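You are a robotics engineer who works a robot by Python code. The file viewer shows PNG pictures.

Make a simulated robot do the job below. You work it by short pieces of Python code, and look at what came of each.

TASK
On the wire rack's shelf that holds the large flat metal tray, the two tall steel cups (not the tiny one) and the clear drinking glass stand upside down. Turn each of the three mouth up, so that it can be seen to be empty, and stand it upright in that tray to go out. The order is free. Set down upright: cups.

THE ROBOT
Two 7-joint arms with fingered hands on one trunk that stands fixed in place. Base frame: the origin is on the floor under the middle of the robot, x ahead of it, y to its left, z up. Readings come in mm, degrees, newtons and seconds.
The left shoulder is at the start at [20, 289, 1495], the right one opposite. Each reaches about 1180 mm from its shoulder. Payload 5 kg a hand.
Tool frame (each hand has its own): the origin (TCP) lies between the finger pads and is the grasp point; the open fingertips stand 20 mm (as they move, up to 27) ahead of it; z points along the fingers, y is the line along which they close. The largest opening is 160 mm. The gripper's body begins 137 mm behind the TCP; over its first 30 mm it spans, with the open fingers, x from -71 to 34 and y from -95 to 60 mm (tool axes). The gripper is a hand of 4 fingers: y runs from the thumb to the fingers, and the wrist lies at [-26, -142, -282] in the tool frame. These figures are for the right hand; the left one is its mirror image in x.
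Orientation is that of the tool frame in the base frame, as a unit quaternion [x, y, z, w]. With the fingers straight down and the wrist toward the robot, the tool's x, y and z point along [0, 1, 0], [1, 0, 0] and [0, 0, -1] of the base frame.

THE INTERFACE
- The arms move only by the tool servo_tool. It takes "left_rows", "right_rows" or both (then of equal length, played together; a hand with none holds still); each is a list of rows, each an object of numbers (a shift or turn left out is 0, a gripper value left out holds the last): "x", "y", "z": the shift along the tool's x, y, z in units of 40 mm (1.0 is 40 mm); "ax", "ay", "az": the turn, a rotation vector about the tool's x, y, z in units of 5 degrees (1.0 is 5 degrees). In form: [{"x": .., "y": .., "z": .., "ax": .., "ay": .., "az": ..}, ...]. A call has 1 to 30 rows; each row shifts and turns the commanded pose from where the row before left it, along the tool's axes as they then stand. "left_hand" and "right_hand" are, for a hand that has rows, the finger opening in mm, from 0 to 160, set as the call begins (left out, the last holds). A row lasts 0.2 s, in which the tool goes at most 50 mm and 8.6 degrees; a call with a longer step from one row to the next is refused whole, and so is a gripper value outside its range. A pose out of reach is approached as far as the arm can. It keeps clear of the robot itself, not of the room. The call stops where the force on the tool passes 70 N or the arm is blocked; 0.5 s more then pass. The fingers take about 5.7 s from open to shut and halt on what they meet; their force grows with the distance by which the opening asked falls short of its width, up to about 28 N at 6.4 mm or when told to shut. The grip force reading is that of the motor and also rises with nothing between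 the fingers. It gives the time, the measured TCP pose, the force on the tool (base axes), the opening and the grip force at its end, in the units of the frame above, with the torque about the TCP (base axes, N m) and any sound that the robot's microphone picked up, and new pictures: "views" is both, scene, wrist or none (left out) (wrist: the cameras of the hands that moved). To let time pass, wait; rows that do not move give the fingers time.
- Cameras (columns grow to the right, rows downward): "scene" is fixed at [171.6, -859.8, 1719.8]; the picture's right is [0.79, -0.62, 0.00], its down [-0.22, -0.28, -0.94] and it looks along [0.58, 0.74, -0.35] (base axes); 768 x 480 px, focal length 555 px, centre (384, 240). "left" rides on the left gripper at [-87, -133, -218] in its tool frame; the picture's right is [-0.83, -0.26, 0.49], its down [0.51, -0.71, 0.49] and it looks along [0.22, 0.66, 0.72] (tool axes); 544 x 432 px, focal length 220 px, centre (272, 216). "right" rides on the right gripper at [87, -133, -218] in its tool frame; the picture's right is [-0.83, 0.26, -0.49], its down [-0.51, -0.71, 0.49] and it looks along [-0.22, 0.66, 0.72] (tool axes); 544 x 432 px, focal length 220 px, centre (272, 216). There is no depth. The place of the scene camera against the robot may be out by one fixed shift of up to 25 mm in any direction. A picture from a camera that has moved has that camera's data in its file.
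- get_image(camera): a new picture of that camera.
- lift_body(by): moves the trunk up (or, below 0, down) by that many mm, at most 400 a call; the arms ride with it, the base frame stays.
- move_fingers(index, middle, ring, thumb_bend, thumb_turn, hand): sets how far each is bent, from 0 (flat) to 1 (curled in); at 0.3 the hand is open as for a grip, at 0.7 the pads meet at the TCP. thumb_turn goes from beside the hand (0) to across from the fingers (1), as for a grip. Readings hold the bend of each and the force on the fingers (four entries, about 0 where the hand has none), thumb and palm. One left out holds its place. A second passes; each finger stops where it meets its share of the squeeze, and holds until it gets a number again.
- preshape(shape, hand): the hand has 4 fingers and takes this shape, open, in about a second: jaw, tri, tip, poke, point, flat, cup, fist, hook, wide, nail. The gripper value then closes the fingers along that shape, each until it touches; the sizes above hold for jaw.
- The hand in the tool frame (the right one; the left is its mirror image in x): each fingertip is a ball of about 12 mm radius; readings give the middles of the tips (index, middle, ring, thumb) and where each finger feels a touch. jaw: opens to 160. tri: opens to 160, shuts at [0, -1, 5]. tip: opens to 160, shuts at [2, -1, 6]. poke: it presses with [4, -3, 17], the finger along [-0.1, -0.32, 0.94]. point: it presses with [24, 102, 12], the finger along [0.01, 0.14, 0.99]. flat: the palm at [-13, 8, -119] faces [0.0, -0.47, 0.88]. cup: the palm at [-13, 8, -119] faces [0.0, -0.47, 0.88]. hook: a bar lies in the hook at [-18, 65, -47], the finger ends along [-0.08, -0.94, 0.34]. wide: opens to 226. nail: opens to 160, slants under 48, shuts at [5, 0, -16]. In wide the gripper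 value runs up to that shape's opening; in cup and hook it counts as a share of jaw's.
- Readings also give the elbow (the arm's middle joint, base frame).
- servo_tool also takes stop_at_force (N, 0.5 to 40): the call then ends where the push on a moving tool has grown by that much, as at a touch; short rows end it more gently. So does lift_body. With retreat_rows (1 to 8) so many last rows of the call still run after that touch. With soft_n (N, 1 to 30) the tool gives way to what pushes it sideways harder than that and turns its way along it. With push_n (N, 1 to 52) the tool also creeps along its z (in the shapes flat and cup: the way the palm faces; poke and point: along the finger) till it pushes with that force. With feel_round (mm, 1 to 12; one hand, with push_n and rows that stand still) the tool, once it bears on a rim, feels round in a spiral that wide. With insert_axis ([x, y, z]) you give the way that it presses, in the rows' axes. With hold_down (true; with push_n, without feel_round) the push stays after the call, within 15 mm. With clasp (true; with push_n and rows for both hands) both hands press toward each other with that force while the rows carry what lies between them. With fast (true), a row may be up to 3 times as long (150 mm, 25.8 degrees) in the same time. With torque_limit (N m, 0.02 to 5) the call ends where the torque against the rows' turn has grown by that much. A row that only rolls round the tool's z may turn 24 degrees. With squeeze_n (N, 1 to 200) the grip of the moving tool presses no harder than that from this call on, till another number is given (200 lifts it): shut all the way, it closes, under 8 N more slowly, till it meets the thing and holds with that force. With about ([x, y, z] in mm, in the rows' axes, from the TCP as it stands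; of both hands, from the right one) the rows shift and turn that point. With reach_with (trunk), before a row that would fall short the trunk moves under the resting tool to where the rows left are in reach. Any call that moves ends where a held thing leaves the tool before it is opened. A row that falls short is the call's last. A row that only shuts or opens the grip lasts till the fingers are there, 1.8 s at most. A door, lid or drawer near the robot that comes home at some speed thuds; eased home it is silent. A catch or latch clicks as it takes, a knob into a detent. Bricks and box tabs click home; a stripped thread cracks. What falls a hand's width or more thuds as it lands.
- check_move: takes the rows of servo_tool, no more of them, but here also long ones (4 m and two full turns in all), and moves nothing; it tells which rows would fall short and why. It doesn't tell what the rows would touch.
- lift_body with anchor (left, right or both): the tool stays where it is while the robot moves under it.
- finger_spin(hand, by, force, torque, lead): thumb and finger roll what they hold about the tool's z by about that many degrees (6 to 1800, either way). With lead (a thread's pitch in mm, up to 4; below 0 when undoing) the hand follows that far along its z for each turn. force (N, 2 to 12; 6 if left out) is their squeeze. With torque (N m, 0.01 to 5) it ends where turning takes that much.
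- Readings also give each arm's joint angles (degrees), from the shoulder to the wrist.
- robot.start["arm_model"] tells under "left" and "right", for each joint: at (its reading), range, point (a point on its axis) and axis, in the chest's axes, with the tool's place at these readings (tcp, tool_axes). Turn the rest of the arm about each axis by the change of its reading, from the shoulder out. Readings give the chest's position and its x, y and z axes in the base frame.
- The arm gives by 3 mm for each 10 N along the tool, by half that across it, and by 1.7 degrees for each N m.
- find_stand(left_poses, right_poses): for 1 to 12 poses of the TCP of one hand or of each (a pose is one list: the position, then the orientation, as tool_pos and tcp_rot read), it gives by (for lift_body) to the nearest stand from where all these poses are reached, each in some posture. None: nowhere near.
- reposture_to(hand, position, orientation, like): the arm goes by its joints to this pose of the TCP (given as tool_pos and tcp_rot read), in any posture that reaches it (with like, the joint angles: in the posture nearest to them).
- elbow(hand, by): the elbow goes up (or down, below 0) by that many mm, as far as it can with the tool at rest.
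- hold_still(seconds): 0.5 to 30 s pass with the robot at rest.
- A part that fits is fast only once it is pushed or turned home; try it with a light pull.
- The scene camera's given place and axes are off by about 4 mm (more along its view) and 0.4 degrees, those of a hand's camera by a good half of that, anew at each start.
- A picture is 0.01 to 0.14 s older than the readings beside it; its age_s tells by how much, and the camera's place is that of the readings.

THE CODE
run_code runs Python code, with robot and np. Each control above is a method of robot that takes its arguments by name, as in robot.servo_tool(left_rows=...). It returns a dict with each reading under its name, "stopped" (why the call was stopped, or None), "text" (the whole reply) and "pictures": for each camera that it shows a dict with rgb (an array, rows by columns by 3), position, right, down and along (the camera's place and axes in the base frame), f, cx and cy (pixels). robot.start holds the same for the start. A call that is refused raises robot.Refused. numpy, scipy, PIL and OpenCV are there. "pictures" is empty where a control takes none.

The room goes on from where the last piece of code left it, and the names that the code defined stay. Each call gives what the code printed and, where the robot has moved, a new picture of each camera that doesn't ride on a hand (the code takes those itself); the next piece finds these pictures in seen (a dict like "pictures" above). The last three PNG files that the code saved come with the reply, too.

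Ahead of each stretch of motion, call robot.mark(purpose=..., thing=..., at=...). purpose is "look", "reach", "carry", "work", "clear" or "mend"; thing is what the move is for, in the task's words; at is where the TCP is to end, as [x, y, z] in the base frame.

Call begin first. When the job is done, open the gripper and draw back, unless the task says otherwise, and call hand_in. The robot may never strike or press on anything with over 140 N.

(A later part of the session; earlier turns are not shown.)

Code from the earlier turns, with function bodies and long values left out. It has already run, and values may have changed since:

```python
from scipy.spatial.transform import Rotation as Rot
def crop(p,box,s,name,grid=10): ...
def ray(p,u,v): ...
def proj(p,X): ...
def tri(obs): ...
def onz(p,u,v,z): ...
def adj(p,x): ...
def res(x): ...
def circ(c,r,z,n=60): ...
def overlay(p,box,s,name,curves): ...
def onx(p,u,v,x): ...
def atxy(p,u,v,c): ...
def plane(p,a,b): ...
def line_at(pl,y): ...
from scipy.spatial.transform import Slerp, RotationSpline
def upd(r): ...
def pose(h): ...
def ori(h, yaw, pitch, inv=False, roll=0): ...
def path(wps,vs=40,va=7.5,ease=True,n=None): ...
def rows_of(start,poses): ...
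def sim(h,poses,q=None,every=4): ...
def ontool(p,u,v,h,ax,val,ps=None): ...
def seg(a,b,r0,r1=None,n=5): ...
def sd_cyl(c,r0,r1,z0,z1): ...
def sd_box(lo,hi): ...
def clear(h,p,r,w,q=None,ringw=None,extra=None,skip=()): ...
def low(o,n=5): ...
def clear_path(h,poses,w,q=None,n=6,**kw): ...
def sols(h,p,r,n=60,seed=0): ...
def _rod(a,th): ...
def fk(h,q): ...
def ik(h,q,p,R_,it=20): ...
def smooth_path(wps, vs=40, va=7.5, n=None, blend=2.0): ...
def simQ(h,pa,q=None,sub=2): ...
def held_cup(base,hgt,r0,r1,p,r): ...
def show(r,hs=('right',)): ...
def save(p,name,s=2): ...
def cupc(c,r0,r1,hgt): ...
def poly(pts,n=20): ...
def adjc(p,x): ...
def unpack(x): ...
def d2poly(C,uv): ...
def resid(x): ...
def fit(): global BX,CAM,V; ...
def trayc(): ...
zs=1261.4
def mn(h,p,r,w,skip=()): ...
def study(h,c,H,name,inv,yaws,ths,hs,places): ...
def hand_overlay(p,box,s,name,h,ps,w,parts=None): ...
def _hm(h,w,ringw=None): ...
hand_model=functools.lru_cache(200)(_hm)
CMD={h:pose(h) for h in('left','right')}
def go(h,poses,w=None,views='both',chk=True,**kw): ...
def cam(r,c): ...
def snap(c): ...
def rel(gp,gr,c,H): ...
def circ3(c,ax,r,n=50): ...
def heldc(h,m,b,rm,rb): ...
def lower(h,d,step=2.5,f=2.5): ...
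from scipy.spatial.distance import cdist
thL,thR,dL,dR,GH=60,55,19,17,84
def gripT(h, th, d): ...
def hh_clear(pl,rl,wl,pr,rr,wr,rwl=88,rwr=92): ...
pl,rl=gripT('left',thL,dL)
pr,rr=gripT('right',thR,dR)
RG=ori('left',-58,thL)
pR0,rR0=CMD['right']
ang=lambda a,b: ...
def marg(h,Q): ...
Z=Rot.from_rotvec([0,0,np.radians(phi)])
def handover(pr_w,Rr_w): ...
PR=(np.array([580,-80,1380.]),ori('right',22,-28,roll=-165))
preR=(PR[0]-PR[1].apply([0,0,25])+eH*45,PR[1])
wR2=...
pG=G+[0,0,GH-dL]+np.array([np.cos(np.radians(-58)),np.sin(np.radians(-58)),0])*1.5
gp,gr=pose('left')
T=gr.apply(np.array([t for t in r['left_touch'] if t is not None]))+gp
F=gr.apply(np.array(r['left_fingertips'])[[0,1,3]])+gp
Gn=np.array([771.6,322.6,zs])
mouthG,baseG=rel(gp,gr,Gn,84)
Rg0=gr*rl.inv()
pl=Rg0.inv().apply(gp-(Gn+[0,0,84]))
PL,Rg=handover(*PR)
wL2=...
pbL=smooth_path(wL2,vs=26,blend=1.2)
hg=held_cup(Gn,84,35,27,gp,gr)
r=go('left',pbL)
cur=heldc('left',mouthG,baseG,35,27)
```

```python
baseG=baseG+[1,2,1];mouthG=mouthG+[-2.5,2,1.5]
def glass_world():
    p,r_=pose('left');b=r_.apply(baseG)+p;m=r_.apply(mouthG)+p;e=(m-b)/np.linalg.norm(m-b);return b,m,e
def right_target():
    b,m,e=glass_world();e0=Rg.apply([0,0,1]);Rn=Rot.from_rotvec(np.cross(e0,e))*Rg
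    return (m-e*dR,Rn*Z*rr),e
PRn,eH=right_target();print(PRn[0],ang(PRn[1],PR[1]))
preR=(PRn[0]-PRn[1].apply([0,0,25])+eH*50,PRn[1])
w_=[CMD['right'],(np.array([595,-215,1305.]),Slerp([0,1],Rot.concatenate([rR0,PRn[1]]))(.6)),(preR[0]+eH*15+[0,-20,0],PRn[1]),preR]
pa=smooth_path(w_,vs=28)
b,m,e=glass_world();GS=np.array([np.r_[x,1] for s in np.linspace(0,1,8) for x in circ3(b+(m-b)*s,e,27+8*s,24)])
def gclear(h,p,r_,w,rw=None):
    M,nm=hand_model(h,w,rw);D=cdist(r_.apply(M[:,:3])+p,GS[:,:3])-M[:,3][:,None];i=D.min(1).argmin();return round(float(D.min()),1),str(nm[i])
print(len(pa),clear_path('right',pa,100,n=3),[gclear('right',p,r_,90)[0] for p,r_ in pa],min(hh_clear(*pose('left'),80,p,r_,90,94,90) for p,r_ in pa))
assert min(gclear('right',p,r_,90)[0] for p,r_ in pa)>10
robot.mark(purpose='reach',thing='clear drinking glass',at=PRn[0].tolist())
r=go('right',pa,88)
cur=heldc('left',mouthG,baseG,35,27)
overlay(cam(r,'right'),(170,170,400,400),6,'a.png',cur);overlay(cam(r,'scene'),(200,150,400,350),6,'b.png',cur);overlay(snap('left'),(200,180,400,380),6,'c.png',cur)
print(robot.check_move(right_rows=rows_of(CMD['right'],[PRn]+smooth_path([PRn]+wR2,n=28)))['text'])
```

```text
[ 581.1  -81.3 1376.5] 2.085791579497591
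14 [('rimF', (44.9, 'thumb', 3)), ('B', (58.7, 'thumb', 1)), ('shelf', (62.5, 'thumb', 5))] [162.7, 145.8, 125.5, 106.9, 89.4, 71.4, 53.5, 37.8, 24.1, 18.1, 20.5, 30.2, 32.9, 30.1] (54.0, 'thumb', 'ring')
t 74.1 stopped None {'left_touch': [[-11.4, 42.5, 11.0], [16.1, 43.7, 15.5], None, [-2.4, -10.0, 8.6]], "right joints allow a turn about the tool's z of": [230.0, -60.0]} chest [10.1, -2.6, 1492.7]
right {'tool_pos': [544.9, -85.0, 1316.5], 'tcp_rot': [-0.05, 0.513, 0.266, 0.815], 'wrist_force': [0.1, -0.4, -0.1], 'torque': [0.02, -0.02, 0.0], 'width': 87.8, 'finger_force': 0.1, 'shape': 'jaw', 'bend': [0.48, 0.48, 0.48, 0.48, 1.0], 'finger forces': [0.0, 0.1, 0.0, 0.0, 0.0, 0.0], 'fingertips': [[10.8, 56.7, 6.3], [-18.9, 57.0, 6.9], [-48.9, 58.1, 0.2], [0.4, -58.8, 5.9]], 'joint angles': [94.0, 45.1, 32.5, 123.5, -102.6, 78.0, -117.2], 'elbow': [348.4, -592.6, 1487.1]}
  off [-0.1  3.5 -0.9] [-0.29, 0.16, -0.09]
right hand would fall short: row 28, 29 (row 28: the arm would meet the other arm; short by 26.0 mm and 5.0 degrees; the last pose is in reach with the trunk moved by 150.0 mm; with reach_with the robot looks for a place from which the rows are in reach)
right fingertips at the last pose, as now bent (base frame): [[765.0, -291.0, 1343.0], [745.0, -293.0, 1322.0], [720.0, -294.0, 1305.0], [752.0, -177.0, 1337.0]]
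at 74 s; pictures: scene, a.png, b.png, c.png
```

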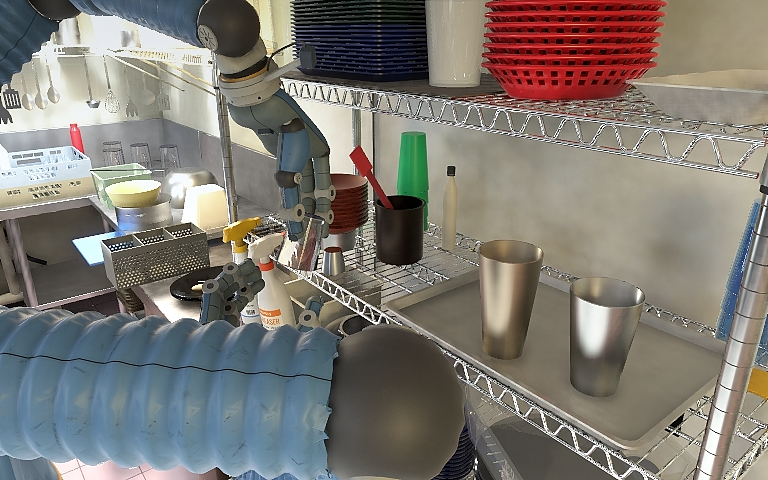

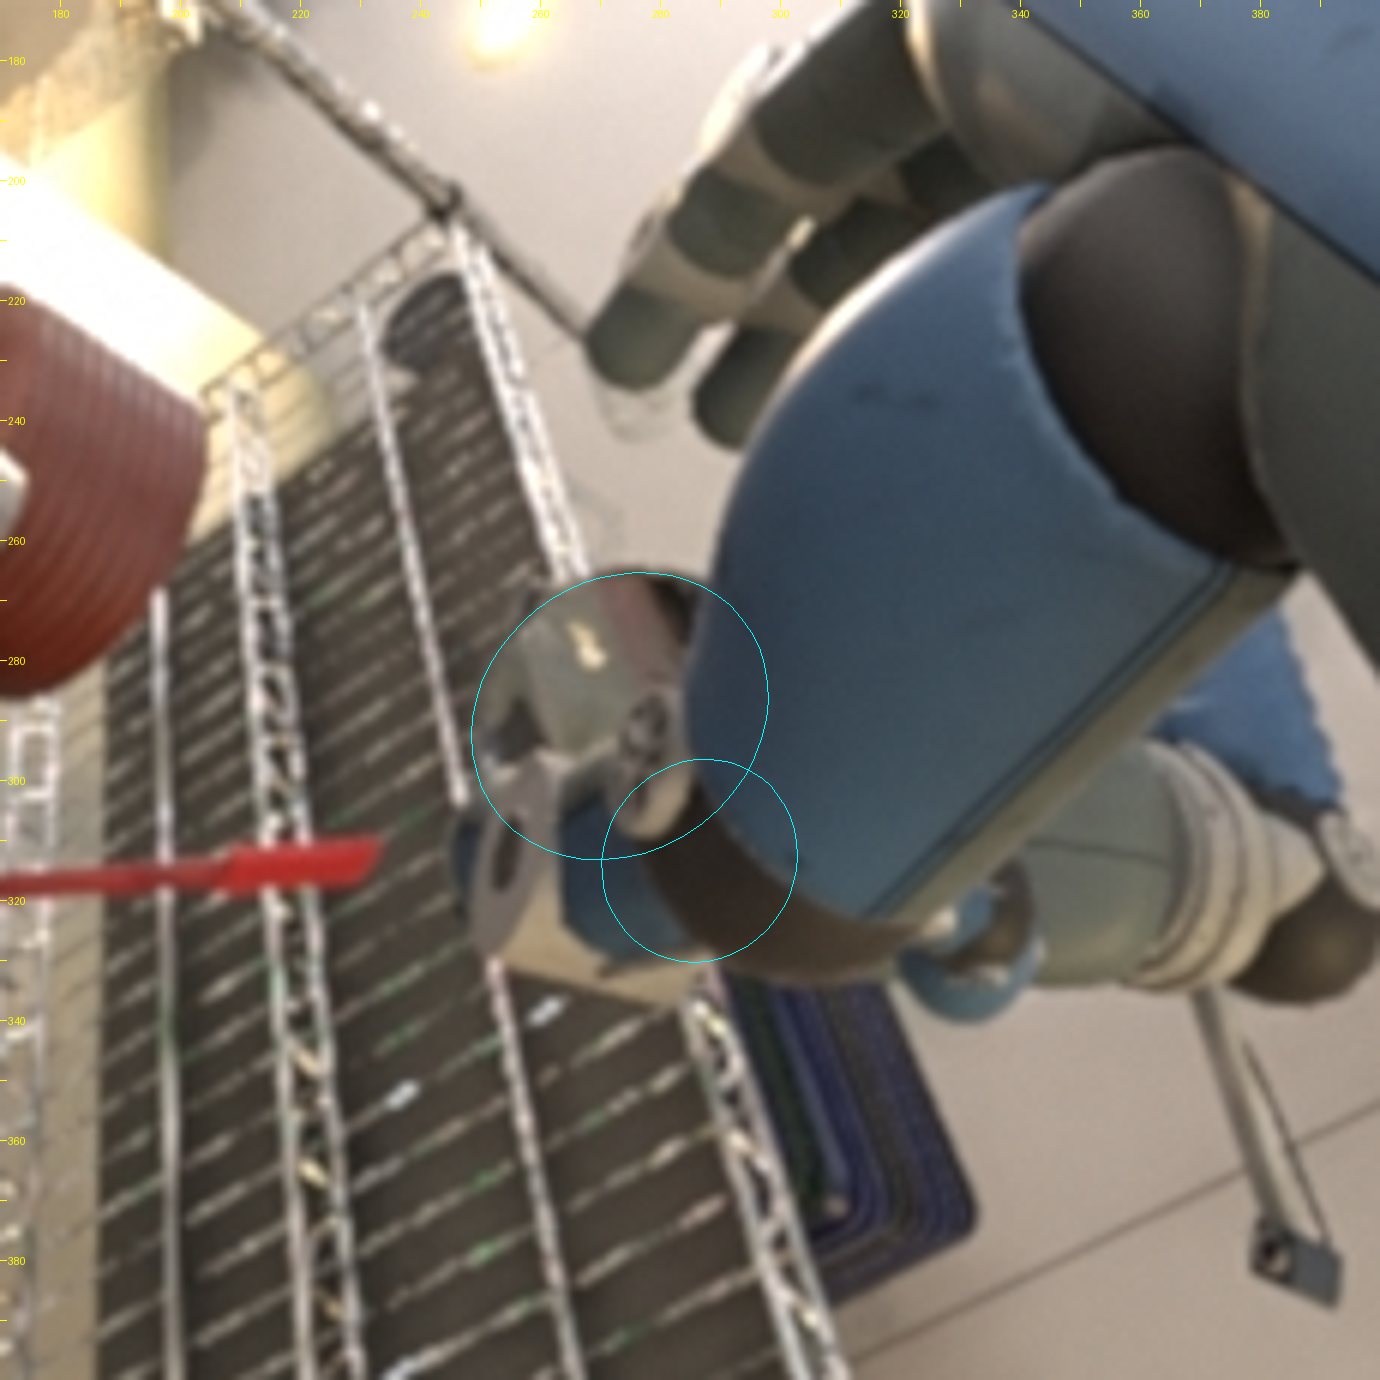

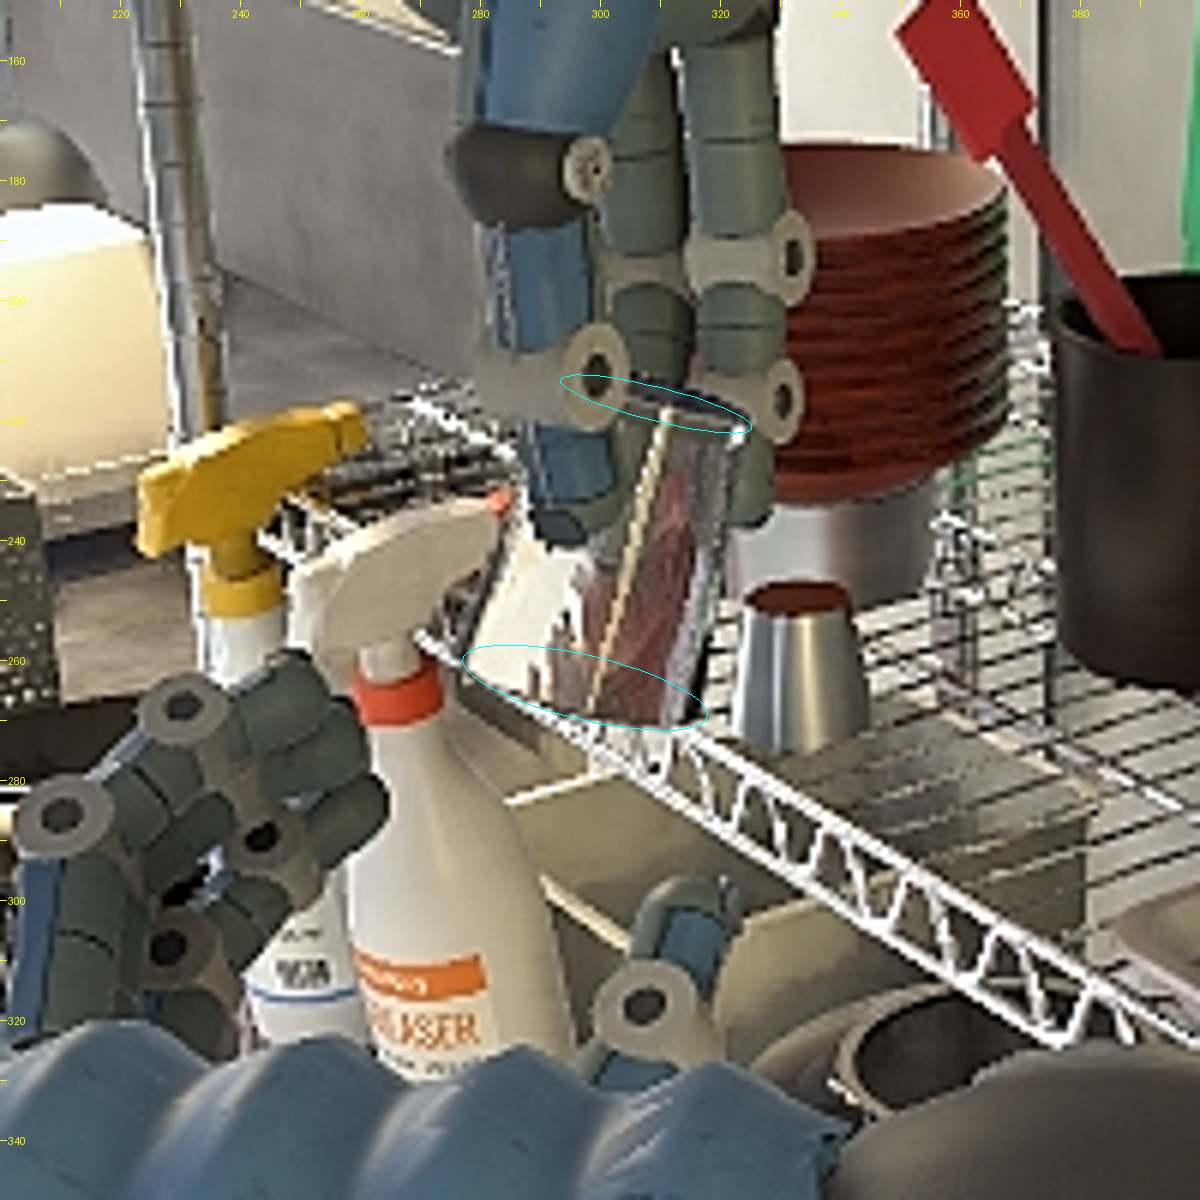

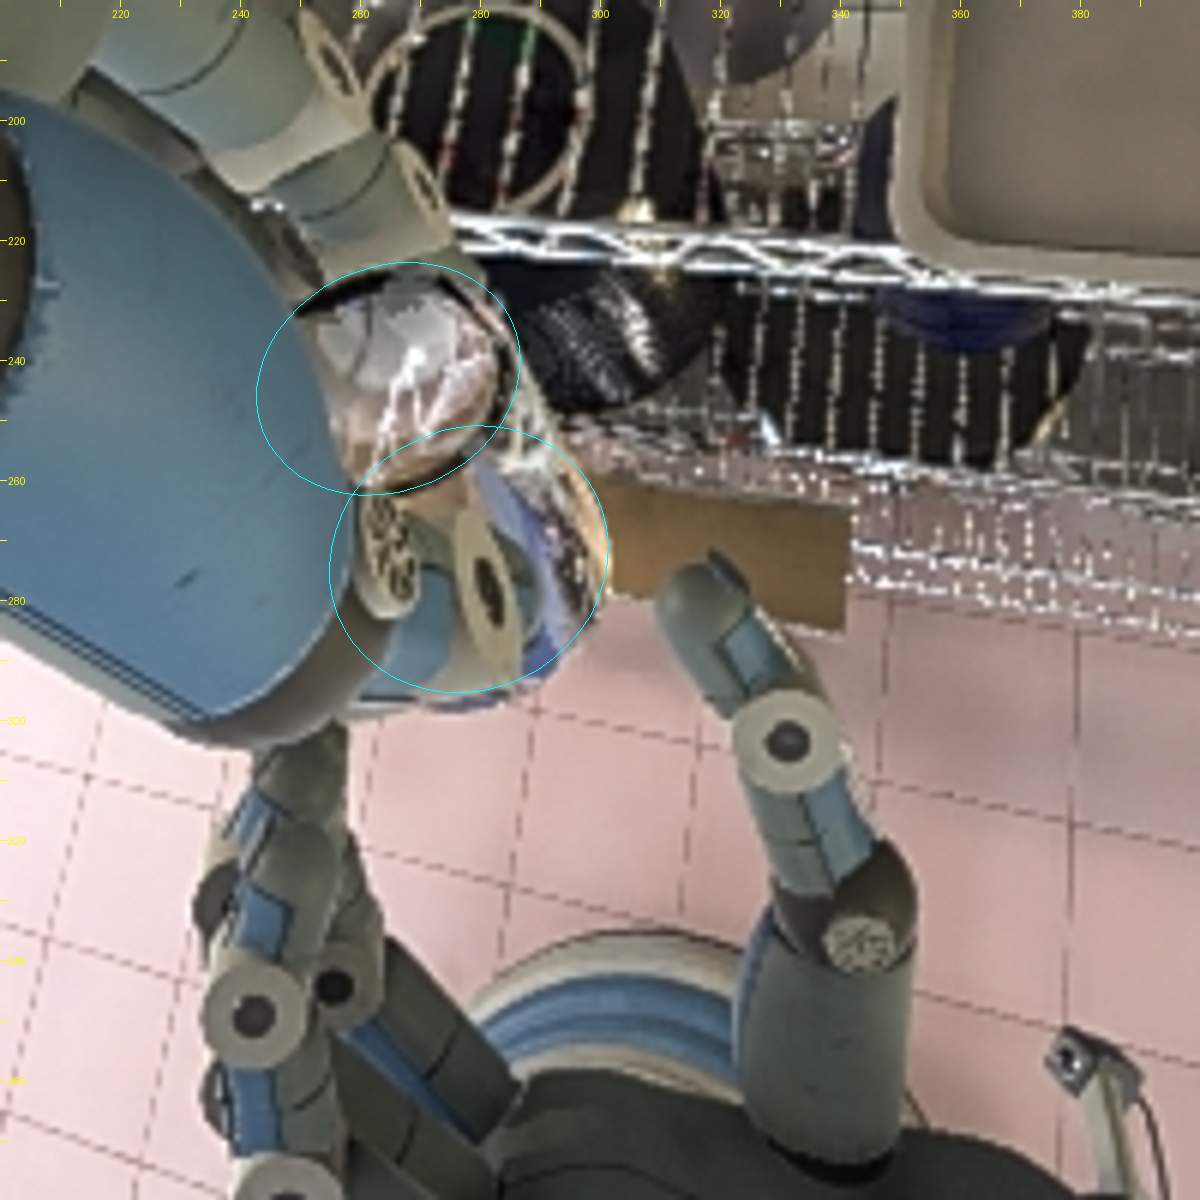

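```python
dR=20;mouthG=mouthG+[0,-.7,-.7];baseG=baseG+[.5,-.7,-.7]
PRn,eH=right_target();print(PRn[0])
pa=smooth_path([CMD['right'],(PRn[0]+eH*22-PRn[1].apply([0,0,6]),PRn[1]),PRn],vs=12)
print([gclear('right',p,r_,88) for p,r_ in pa],min(hh_clear(*pose('left'),w,p,r_,88,94,88) for p,r_ in pa for w in(80,16)))
r=go('right',pa)
cur=heldc('left',mouthG,baseG,35,27)
overlay(cam(r,'right'),(170,170,400,400),6,'a.png',cur);overlay(cam(r,'scene'),(200,150,400,350),6,'b.png',cur);overlay(snap('left'),(200,180,400,380),6,'c.png',cur)
b,m,e=glass_world();p,r_=pose('right');print(r_.inv().apply(m-p),r_.inv().apply(b-p))
```

```text
[ 582.3  -82.  1380.3]
[(25.2, 'middle'), (18.7, 'middle'), (12.6, 'middle'), (10.5, 'middle'), (9.0, 'thumb'), (8.3, 'index'), (7.7, 'index'), (8.0, 'index')] (19.7, 'middle', 'middle')
t 76.5 stopped None {'left_touch': [[-10.3, 42.9, 11.2], [15.6, 44.4, 16.6], None, [-2.3, -10.1, 7.5]], "right joints allow a turn about the tool's z of": [230.0, -50.0]} chest [10.3, -2.7, 1492.7]
right {'tool_pos': [583.3, -81.4, 1378.3], 'tcp_rot': [-0.053, 0.511, 0.264, 0.817], 'wrist_force': [0.4, 0.8, -0.9], 'torque': [0.04, -0.01, -0.01], 'width': 87.8, 'finger_force': 0.1, 'shape': 'jaw', 'bend': [0.48, 0.48, 0.48, 0.48, 1.0], 'finger forces': [0.0, 0.0, 0.1, 0.1, 0.0, 0.0], 'fingertips': [[10.8, 56.7, 6.3], [-18.9, 57.0, 6.9], [-48.9, 58.1, 0.2], [0.4, -58.8, 5.9]], 'joint angles': [102.3, 46.1, 34.0, 124.8, -97.8, 73.7, -112.6], 'elbow': [341.7, -597.7, 1535.9]}
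  off [ 1.   0.6 -2. ] [-0.24, 0.12, -0.26]
[ 12.1   0.3 -14. ] [-47.9   0.2  43.6]
at 77 s; pictures: scene, a.png, b.png, c.png
```

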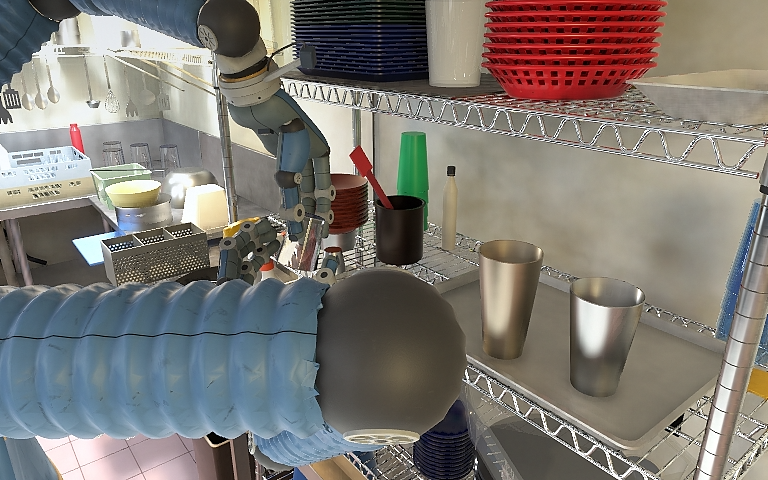

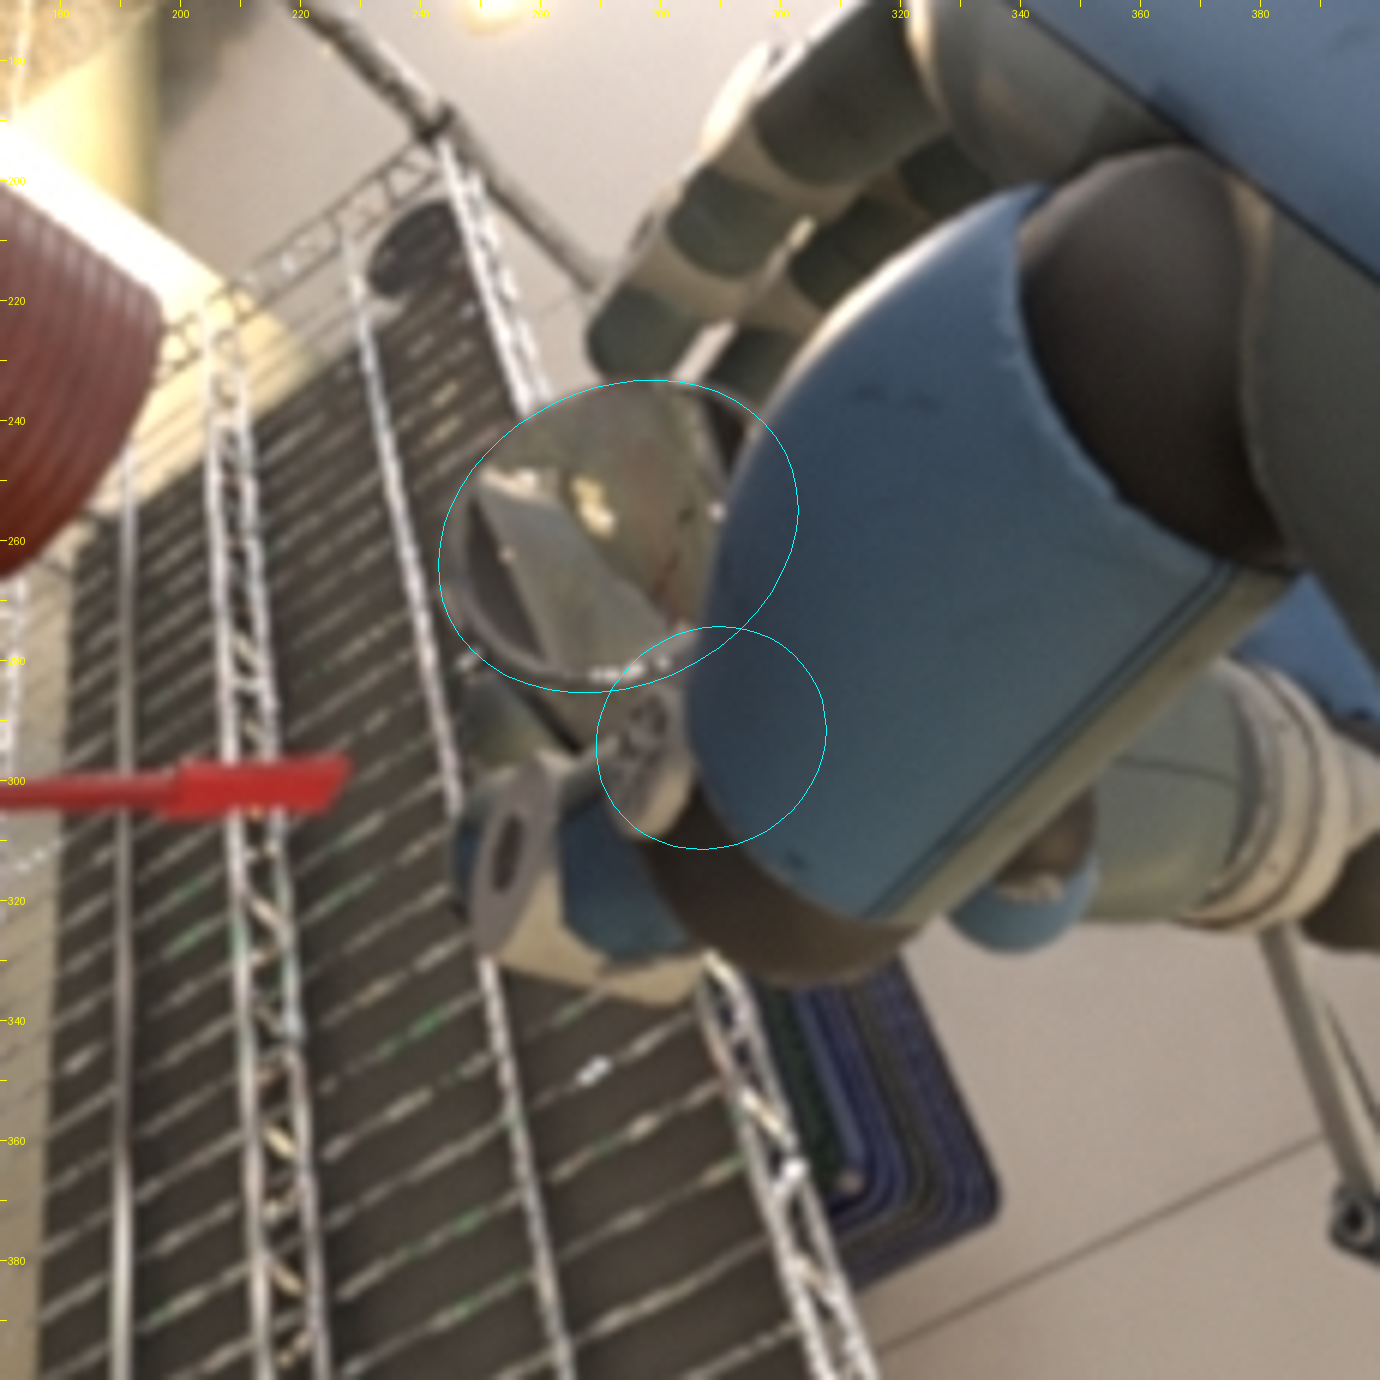

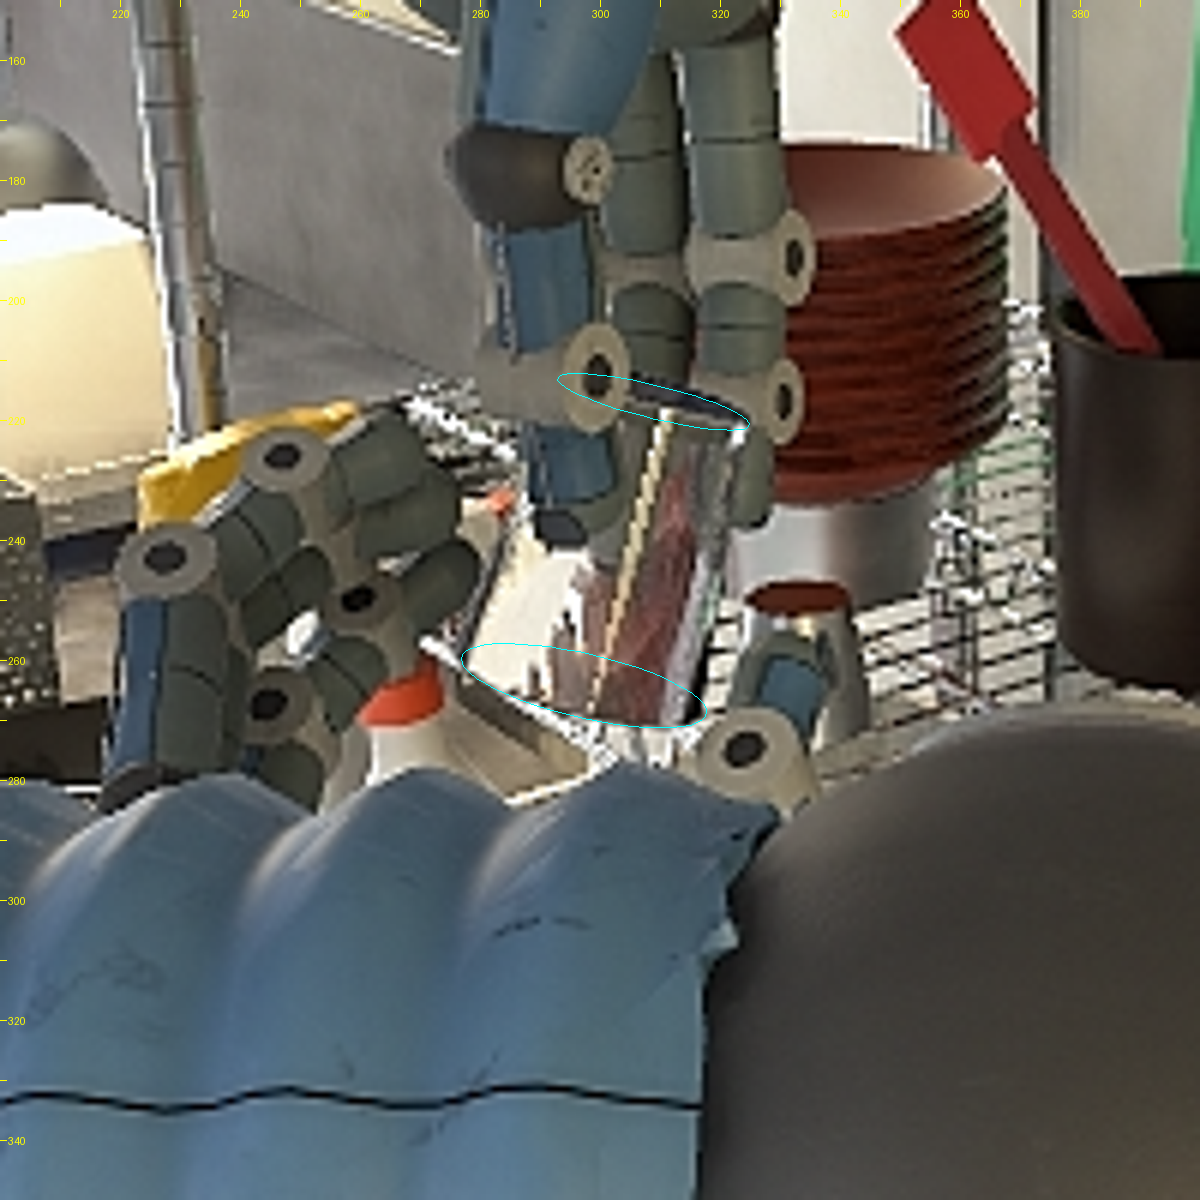

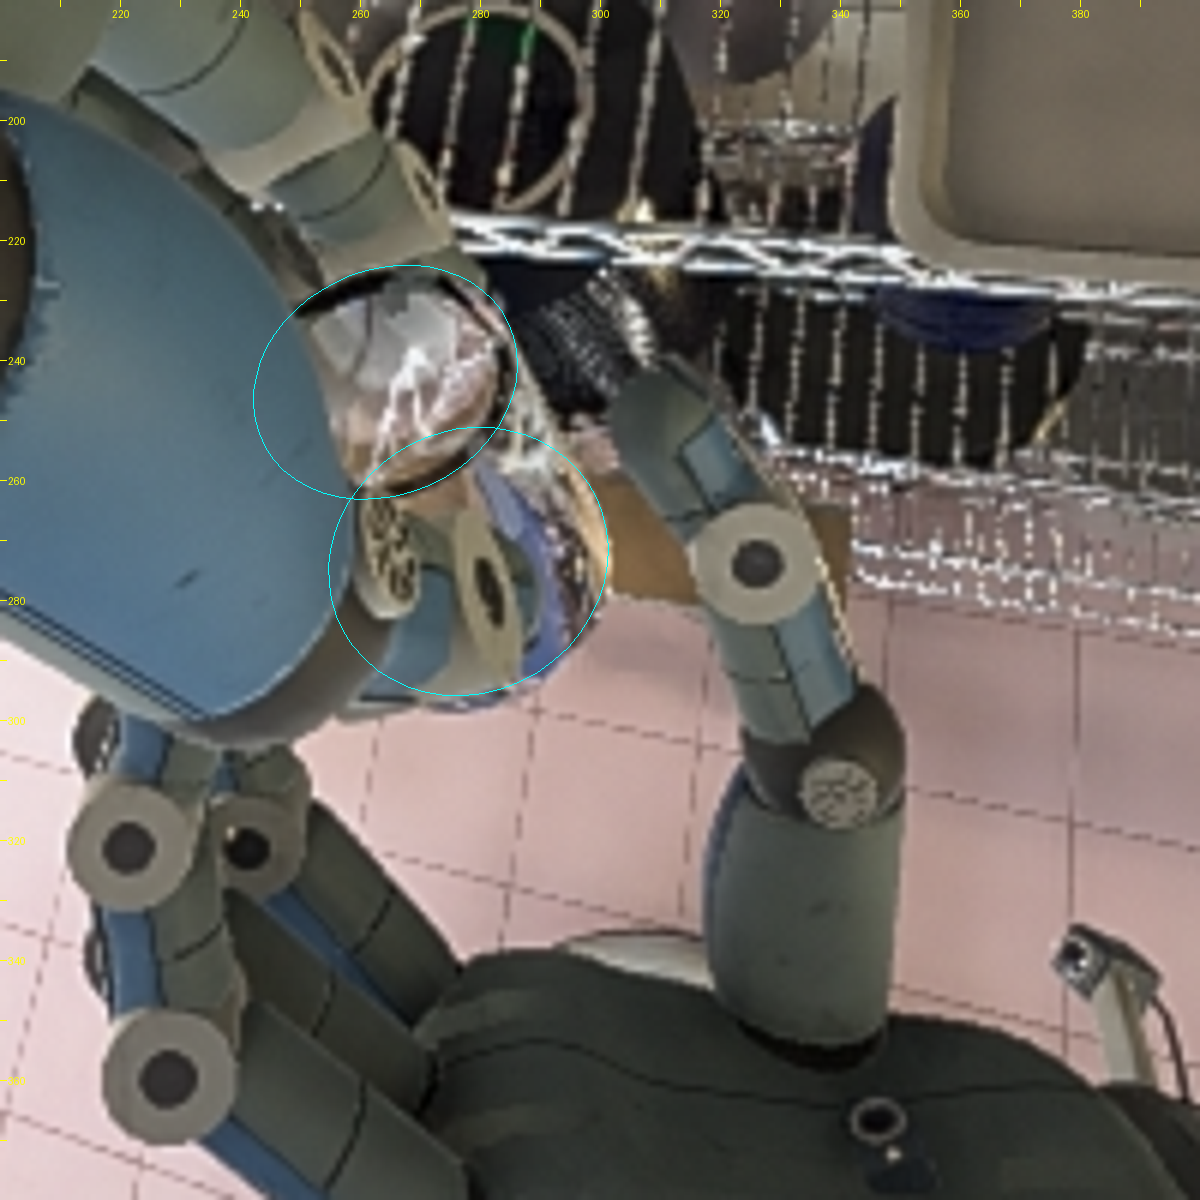

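```python
r=upd(robot.move_fingers(index=0.7,middle=0.7,thumb_bend=0.605,hand='right'));show(r,('left','right'))
cur=heldc('left',mouthG,baseG,35,27)
overlay(snap('right'),(170,170,400,400),5,'a.png',cur);overlay(snap('scene'),(200,150,400,350),5,'b.png',cur);overlay(snap('left'),(200,180,400,380),5,'c.png',cur)
```

```text
t 77.9 stopped None {'left_mean force': [-0.74, 3.39, -0.61], 'left_touch': [[-10.5, 43.8, 10.6], [18.0, 45.8, 15.1], None, [0.0, -9.5, 9.1]], 'right_mean force': [1.08, -3.37, -0.1], 'right_touch': [[14.7, 41.3, 2.3], [-19.8, 38.0, 10.7], None, [3.5, -23.4, 6.1]]} chest [10.3, -2.7, 1492.7]
left {'tool_pos': [584.9, -89.9, 1431.5], 'tcp_rot': [0.466, 0.874, -0.134, -0.018], 'wrist_force': [-1.5, 3.5, 1.7], 'torque': [0.23, 0.12, 0.07], 'width': 59.2, 'finger_force': 15.3, 'shape': 'fingers', 'bend': [0.47, 0.47, 0.46, 0.7, 1.0], 'finger forces': [6.2, 10.4, 0.1, 0.1, 13.8, 0.0], 'fingertips': [[-13.0, 52.9, 11.1], [23.3, 54.0, 14.6], [48.0, 60.6, -0.2], [1.7, -19.4, 5.6]], 'joint angles': [135.5, 6.2, 69.1, 93.1, 112.1, 80.1, -66.9], 'elbow': [343.5, 306.4, 1806.1]}
right {'tool_pos': [582.7, -81.8, 1378.6], 'tcp_rot': [-0.052, 0.512, 0.263, 0.816], 'wrist_force': [1.3, -3.5, 0.7], 'torque': [-0.03, -0.07, -0.07], 'width': 71.1, 'finger_force': 11.3, 'shape': 'fingers', 'bend': [0.49, 0.5, 0.48, 0.61, 1.0], 'finger forces': [4.3, 5.0, 0.0, 0.0, 13.7, 0.0], 'fingertips': [[12.7, 49.7, 11.4], [-21.5, 48.0, 13.1], [-48.9, 58.1, 0.2], [4.3, -35.0, 5.7]], 'joint angles': [102.3, 46.2, 33.9, 124.9, -97.8, 73.7, -112.7], 'elbow': [343.0, -598.6, 1539.1]}
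at 78 s; pictures: scene, a.png, b.png, c.png
```

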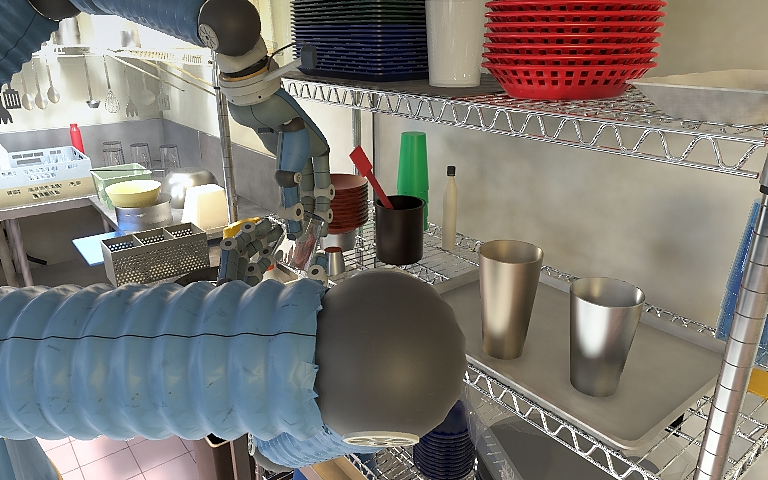

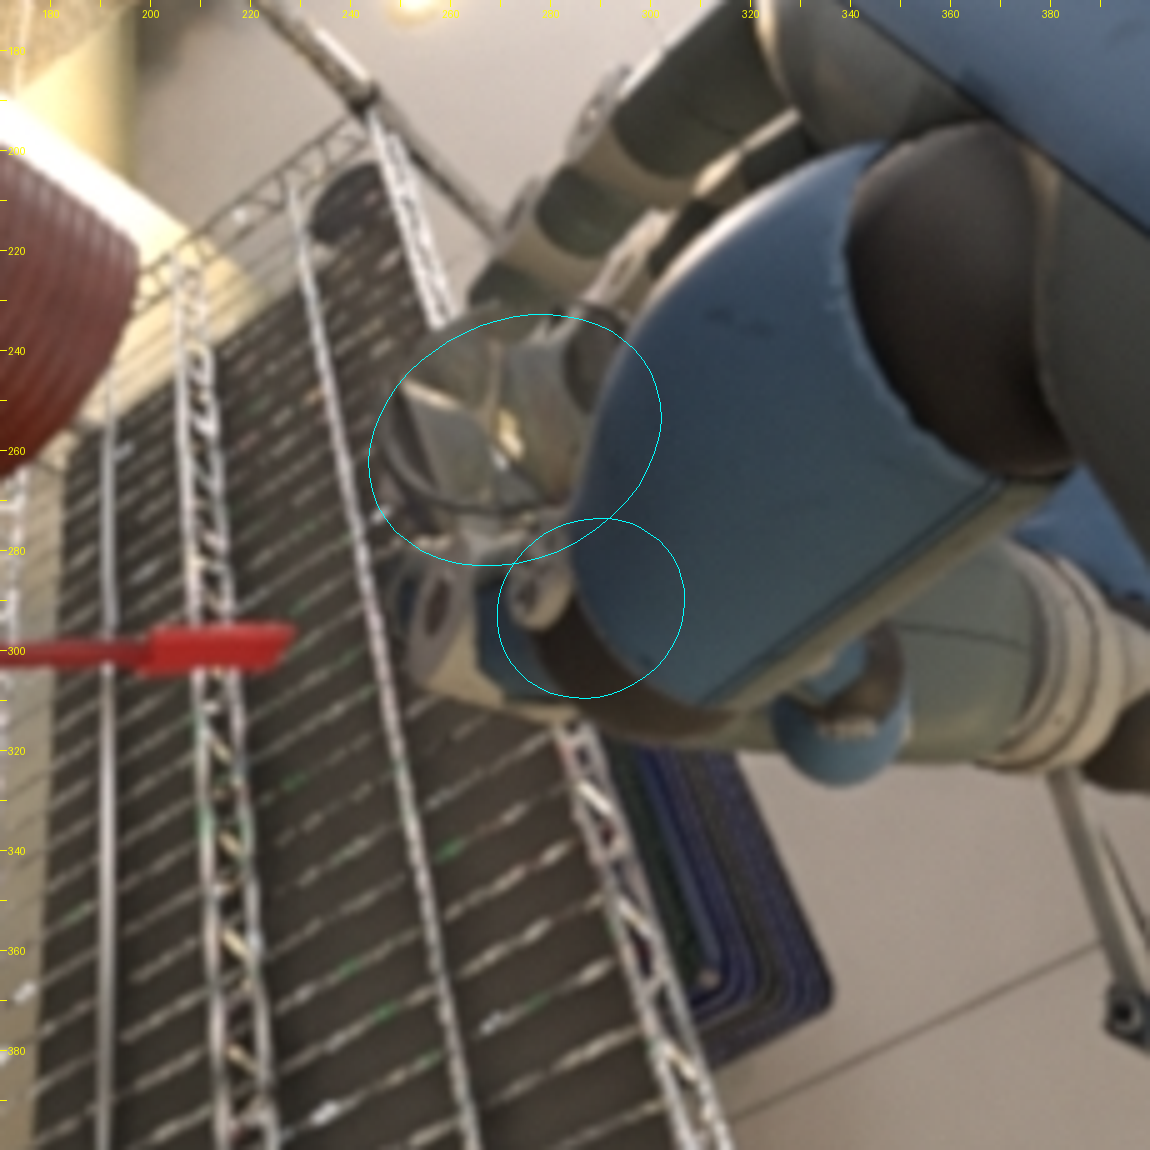

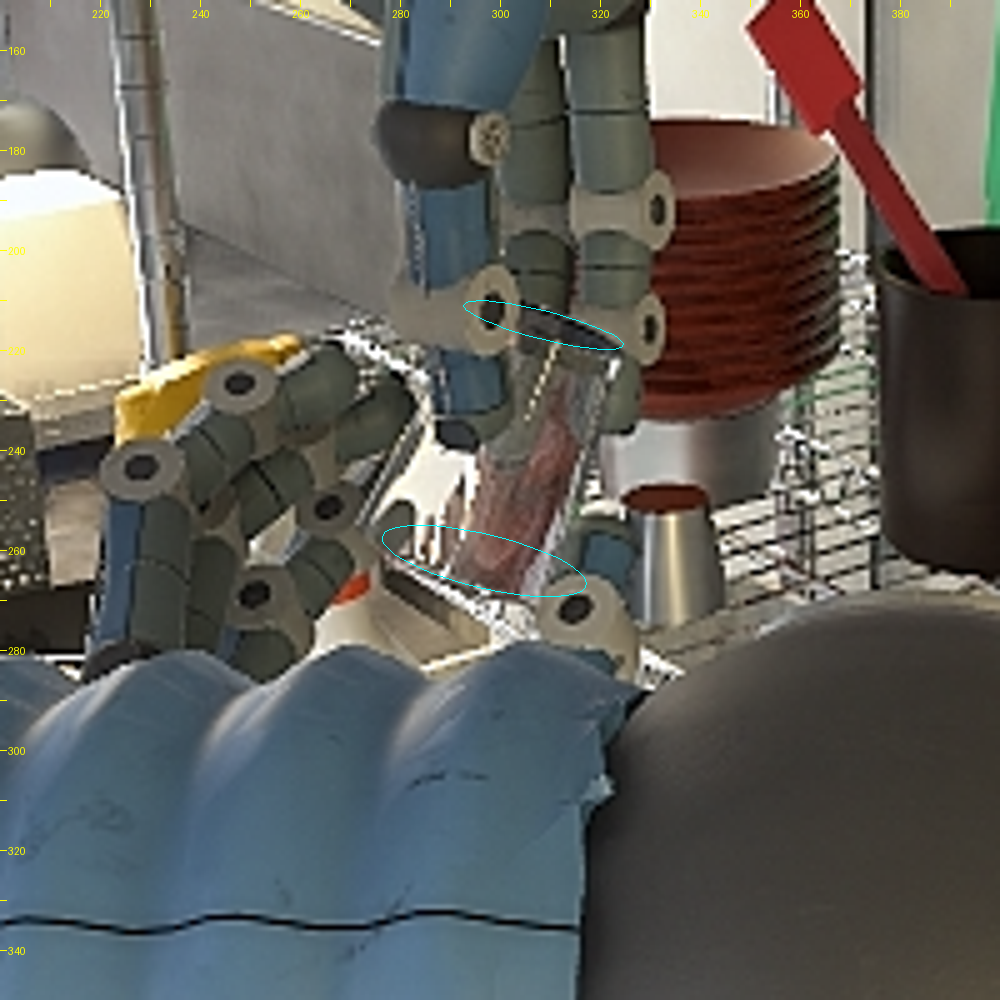

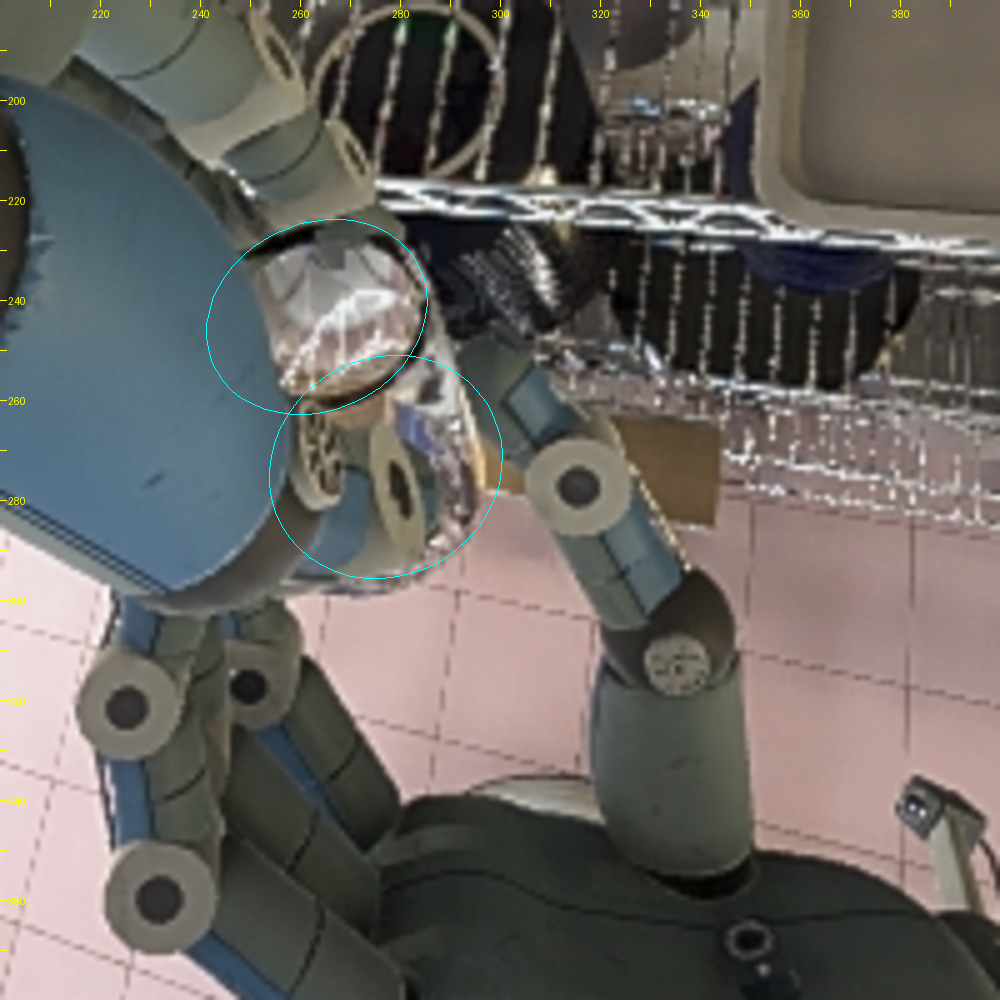

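```python
Lfar=np.array([520,270,1500.])
robot.mark(purpose='clear',thing='clear drinking glass',at=Lfar.tolist())
r=upd(robot.move_fingers(index=0.38,middle=0.38,thumb_bend=0.55,hand='left'));show(r,('left','right'))
R8=snap('right');S8=snap('scene');L8=snap('left')
crop(R8,(225,210,325,310),10,'a.png');crop(S8,(250,195,350,285),12,'b.png');crop(L8,(225,205,325,305),10,'c.png')
```

```text
t 79.3 stopped None {'left_mean force': [-0.05, 0.44, 0.38], 'right_mean force': [0.08, -0.59, 0.1], 'right_touch': [[14.3, 41.7, 0.0], [-20.7, 38.6, 12.3], None, [5.2, -24.2, 6.7]]} chest [10.3, -2.7, 1492.7]
left {'tool_pos': [583.8, -91.8, 1428.8], 'tcp_rot': [0.468, 0.873, -0.138, -0.015], 'wrist_force': [0.6, 0.0, 0.3], 'torque': [-0.02, 0.04, -0.03], 'width': 104.7, 'finger_force': 0.1, 'shape': 'fingers', 'bend': [0.38, 0.37, 0.46, 0.5, 1.0], 'finger forces': [0.0, 0.0, 0.0, 0.0, 0.0, 0.0], 'fingertips': [[-10.9, 76.1, 8.6], [20.8, 76.1, 9.7], [48.0, 60.6, -0.2], [7.0, -43.1, 4.0]], 'joint angles': [135.4, 6.3, 69.1, 93.4, 111.9, 79.5, -66.6], 'elbow': [339.8, 307.1, 1807.1]}
right {'tool_pos': [582.2, -79.6, 1378.6], 'tcp_rot': [-0.052, 0.511, 0.264, 0.816], 'wrist_force': [-0.5, 0.6, 0.3], 'torque': [-0.04, -0.01, -0.01], 'width': 71.2, 'finger_force': 12.5, 'shape': 'fingers', 'bend': [0.48, 0.5, 0.48, 0.61, 1.0], 'finger forces': [5.8, 5.9, 0.0, 0.0, 12.6, 0.1], 'fingertips': [[12.4, 50.4, 10.7], [-21.5, 48.0, 13.1], [-48.9, 58.1, 0.2], [3.9, -33.9, 5.6]], 'joint angles': [102.4, 46.1, 33.9, 125.0, -97.8, 73.7, -112.6], 'elbow': [344.0, -598.7, 1536.5]}
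at 79 s; pictures: scene, a.png, b.png, c.png
```

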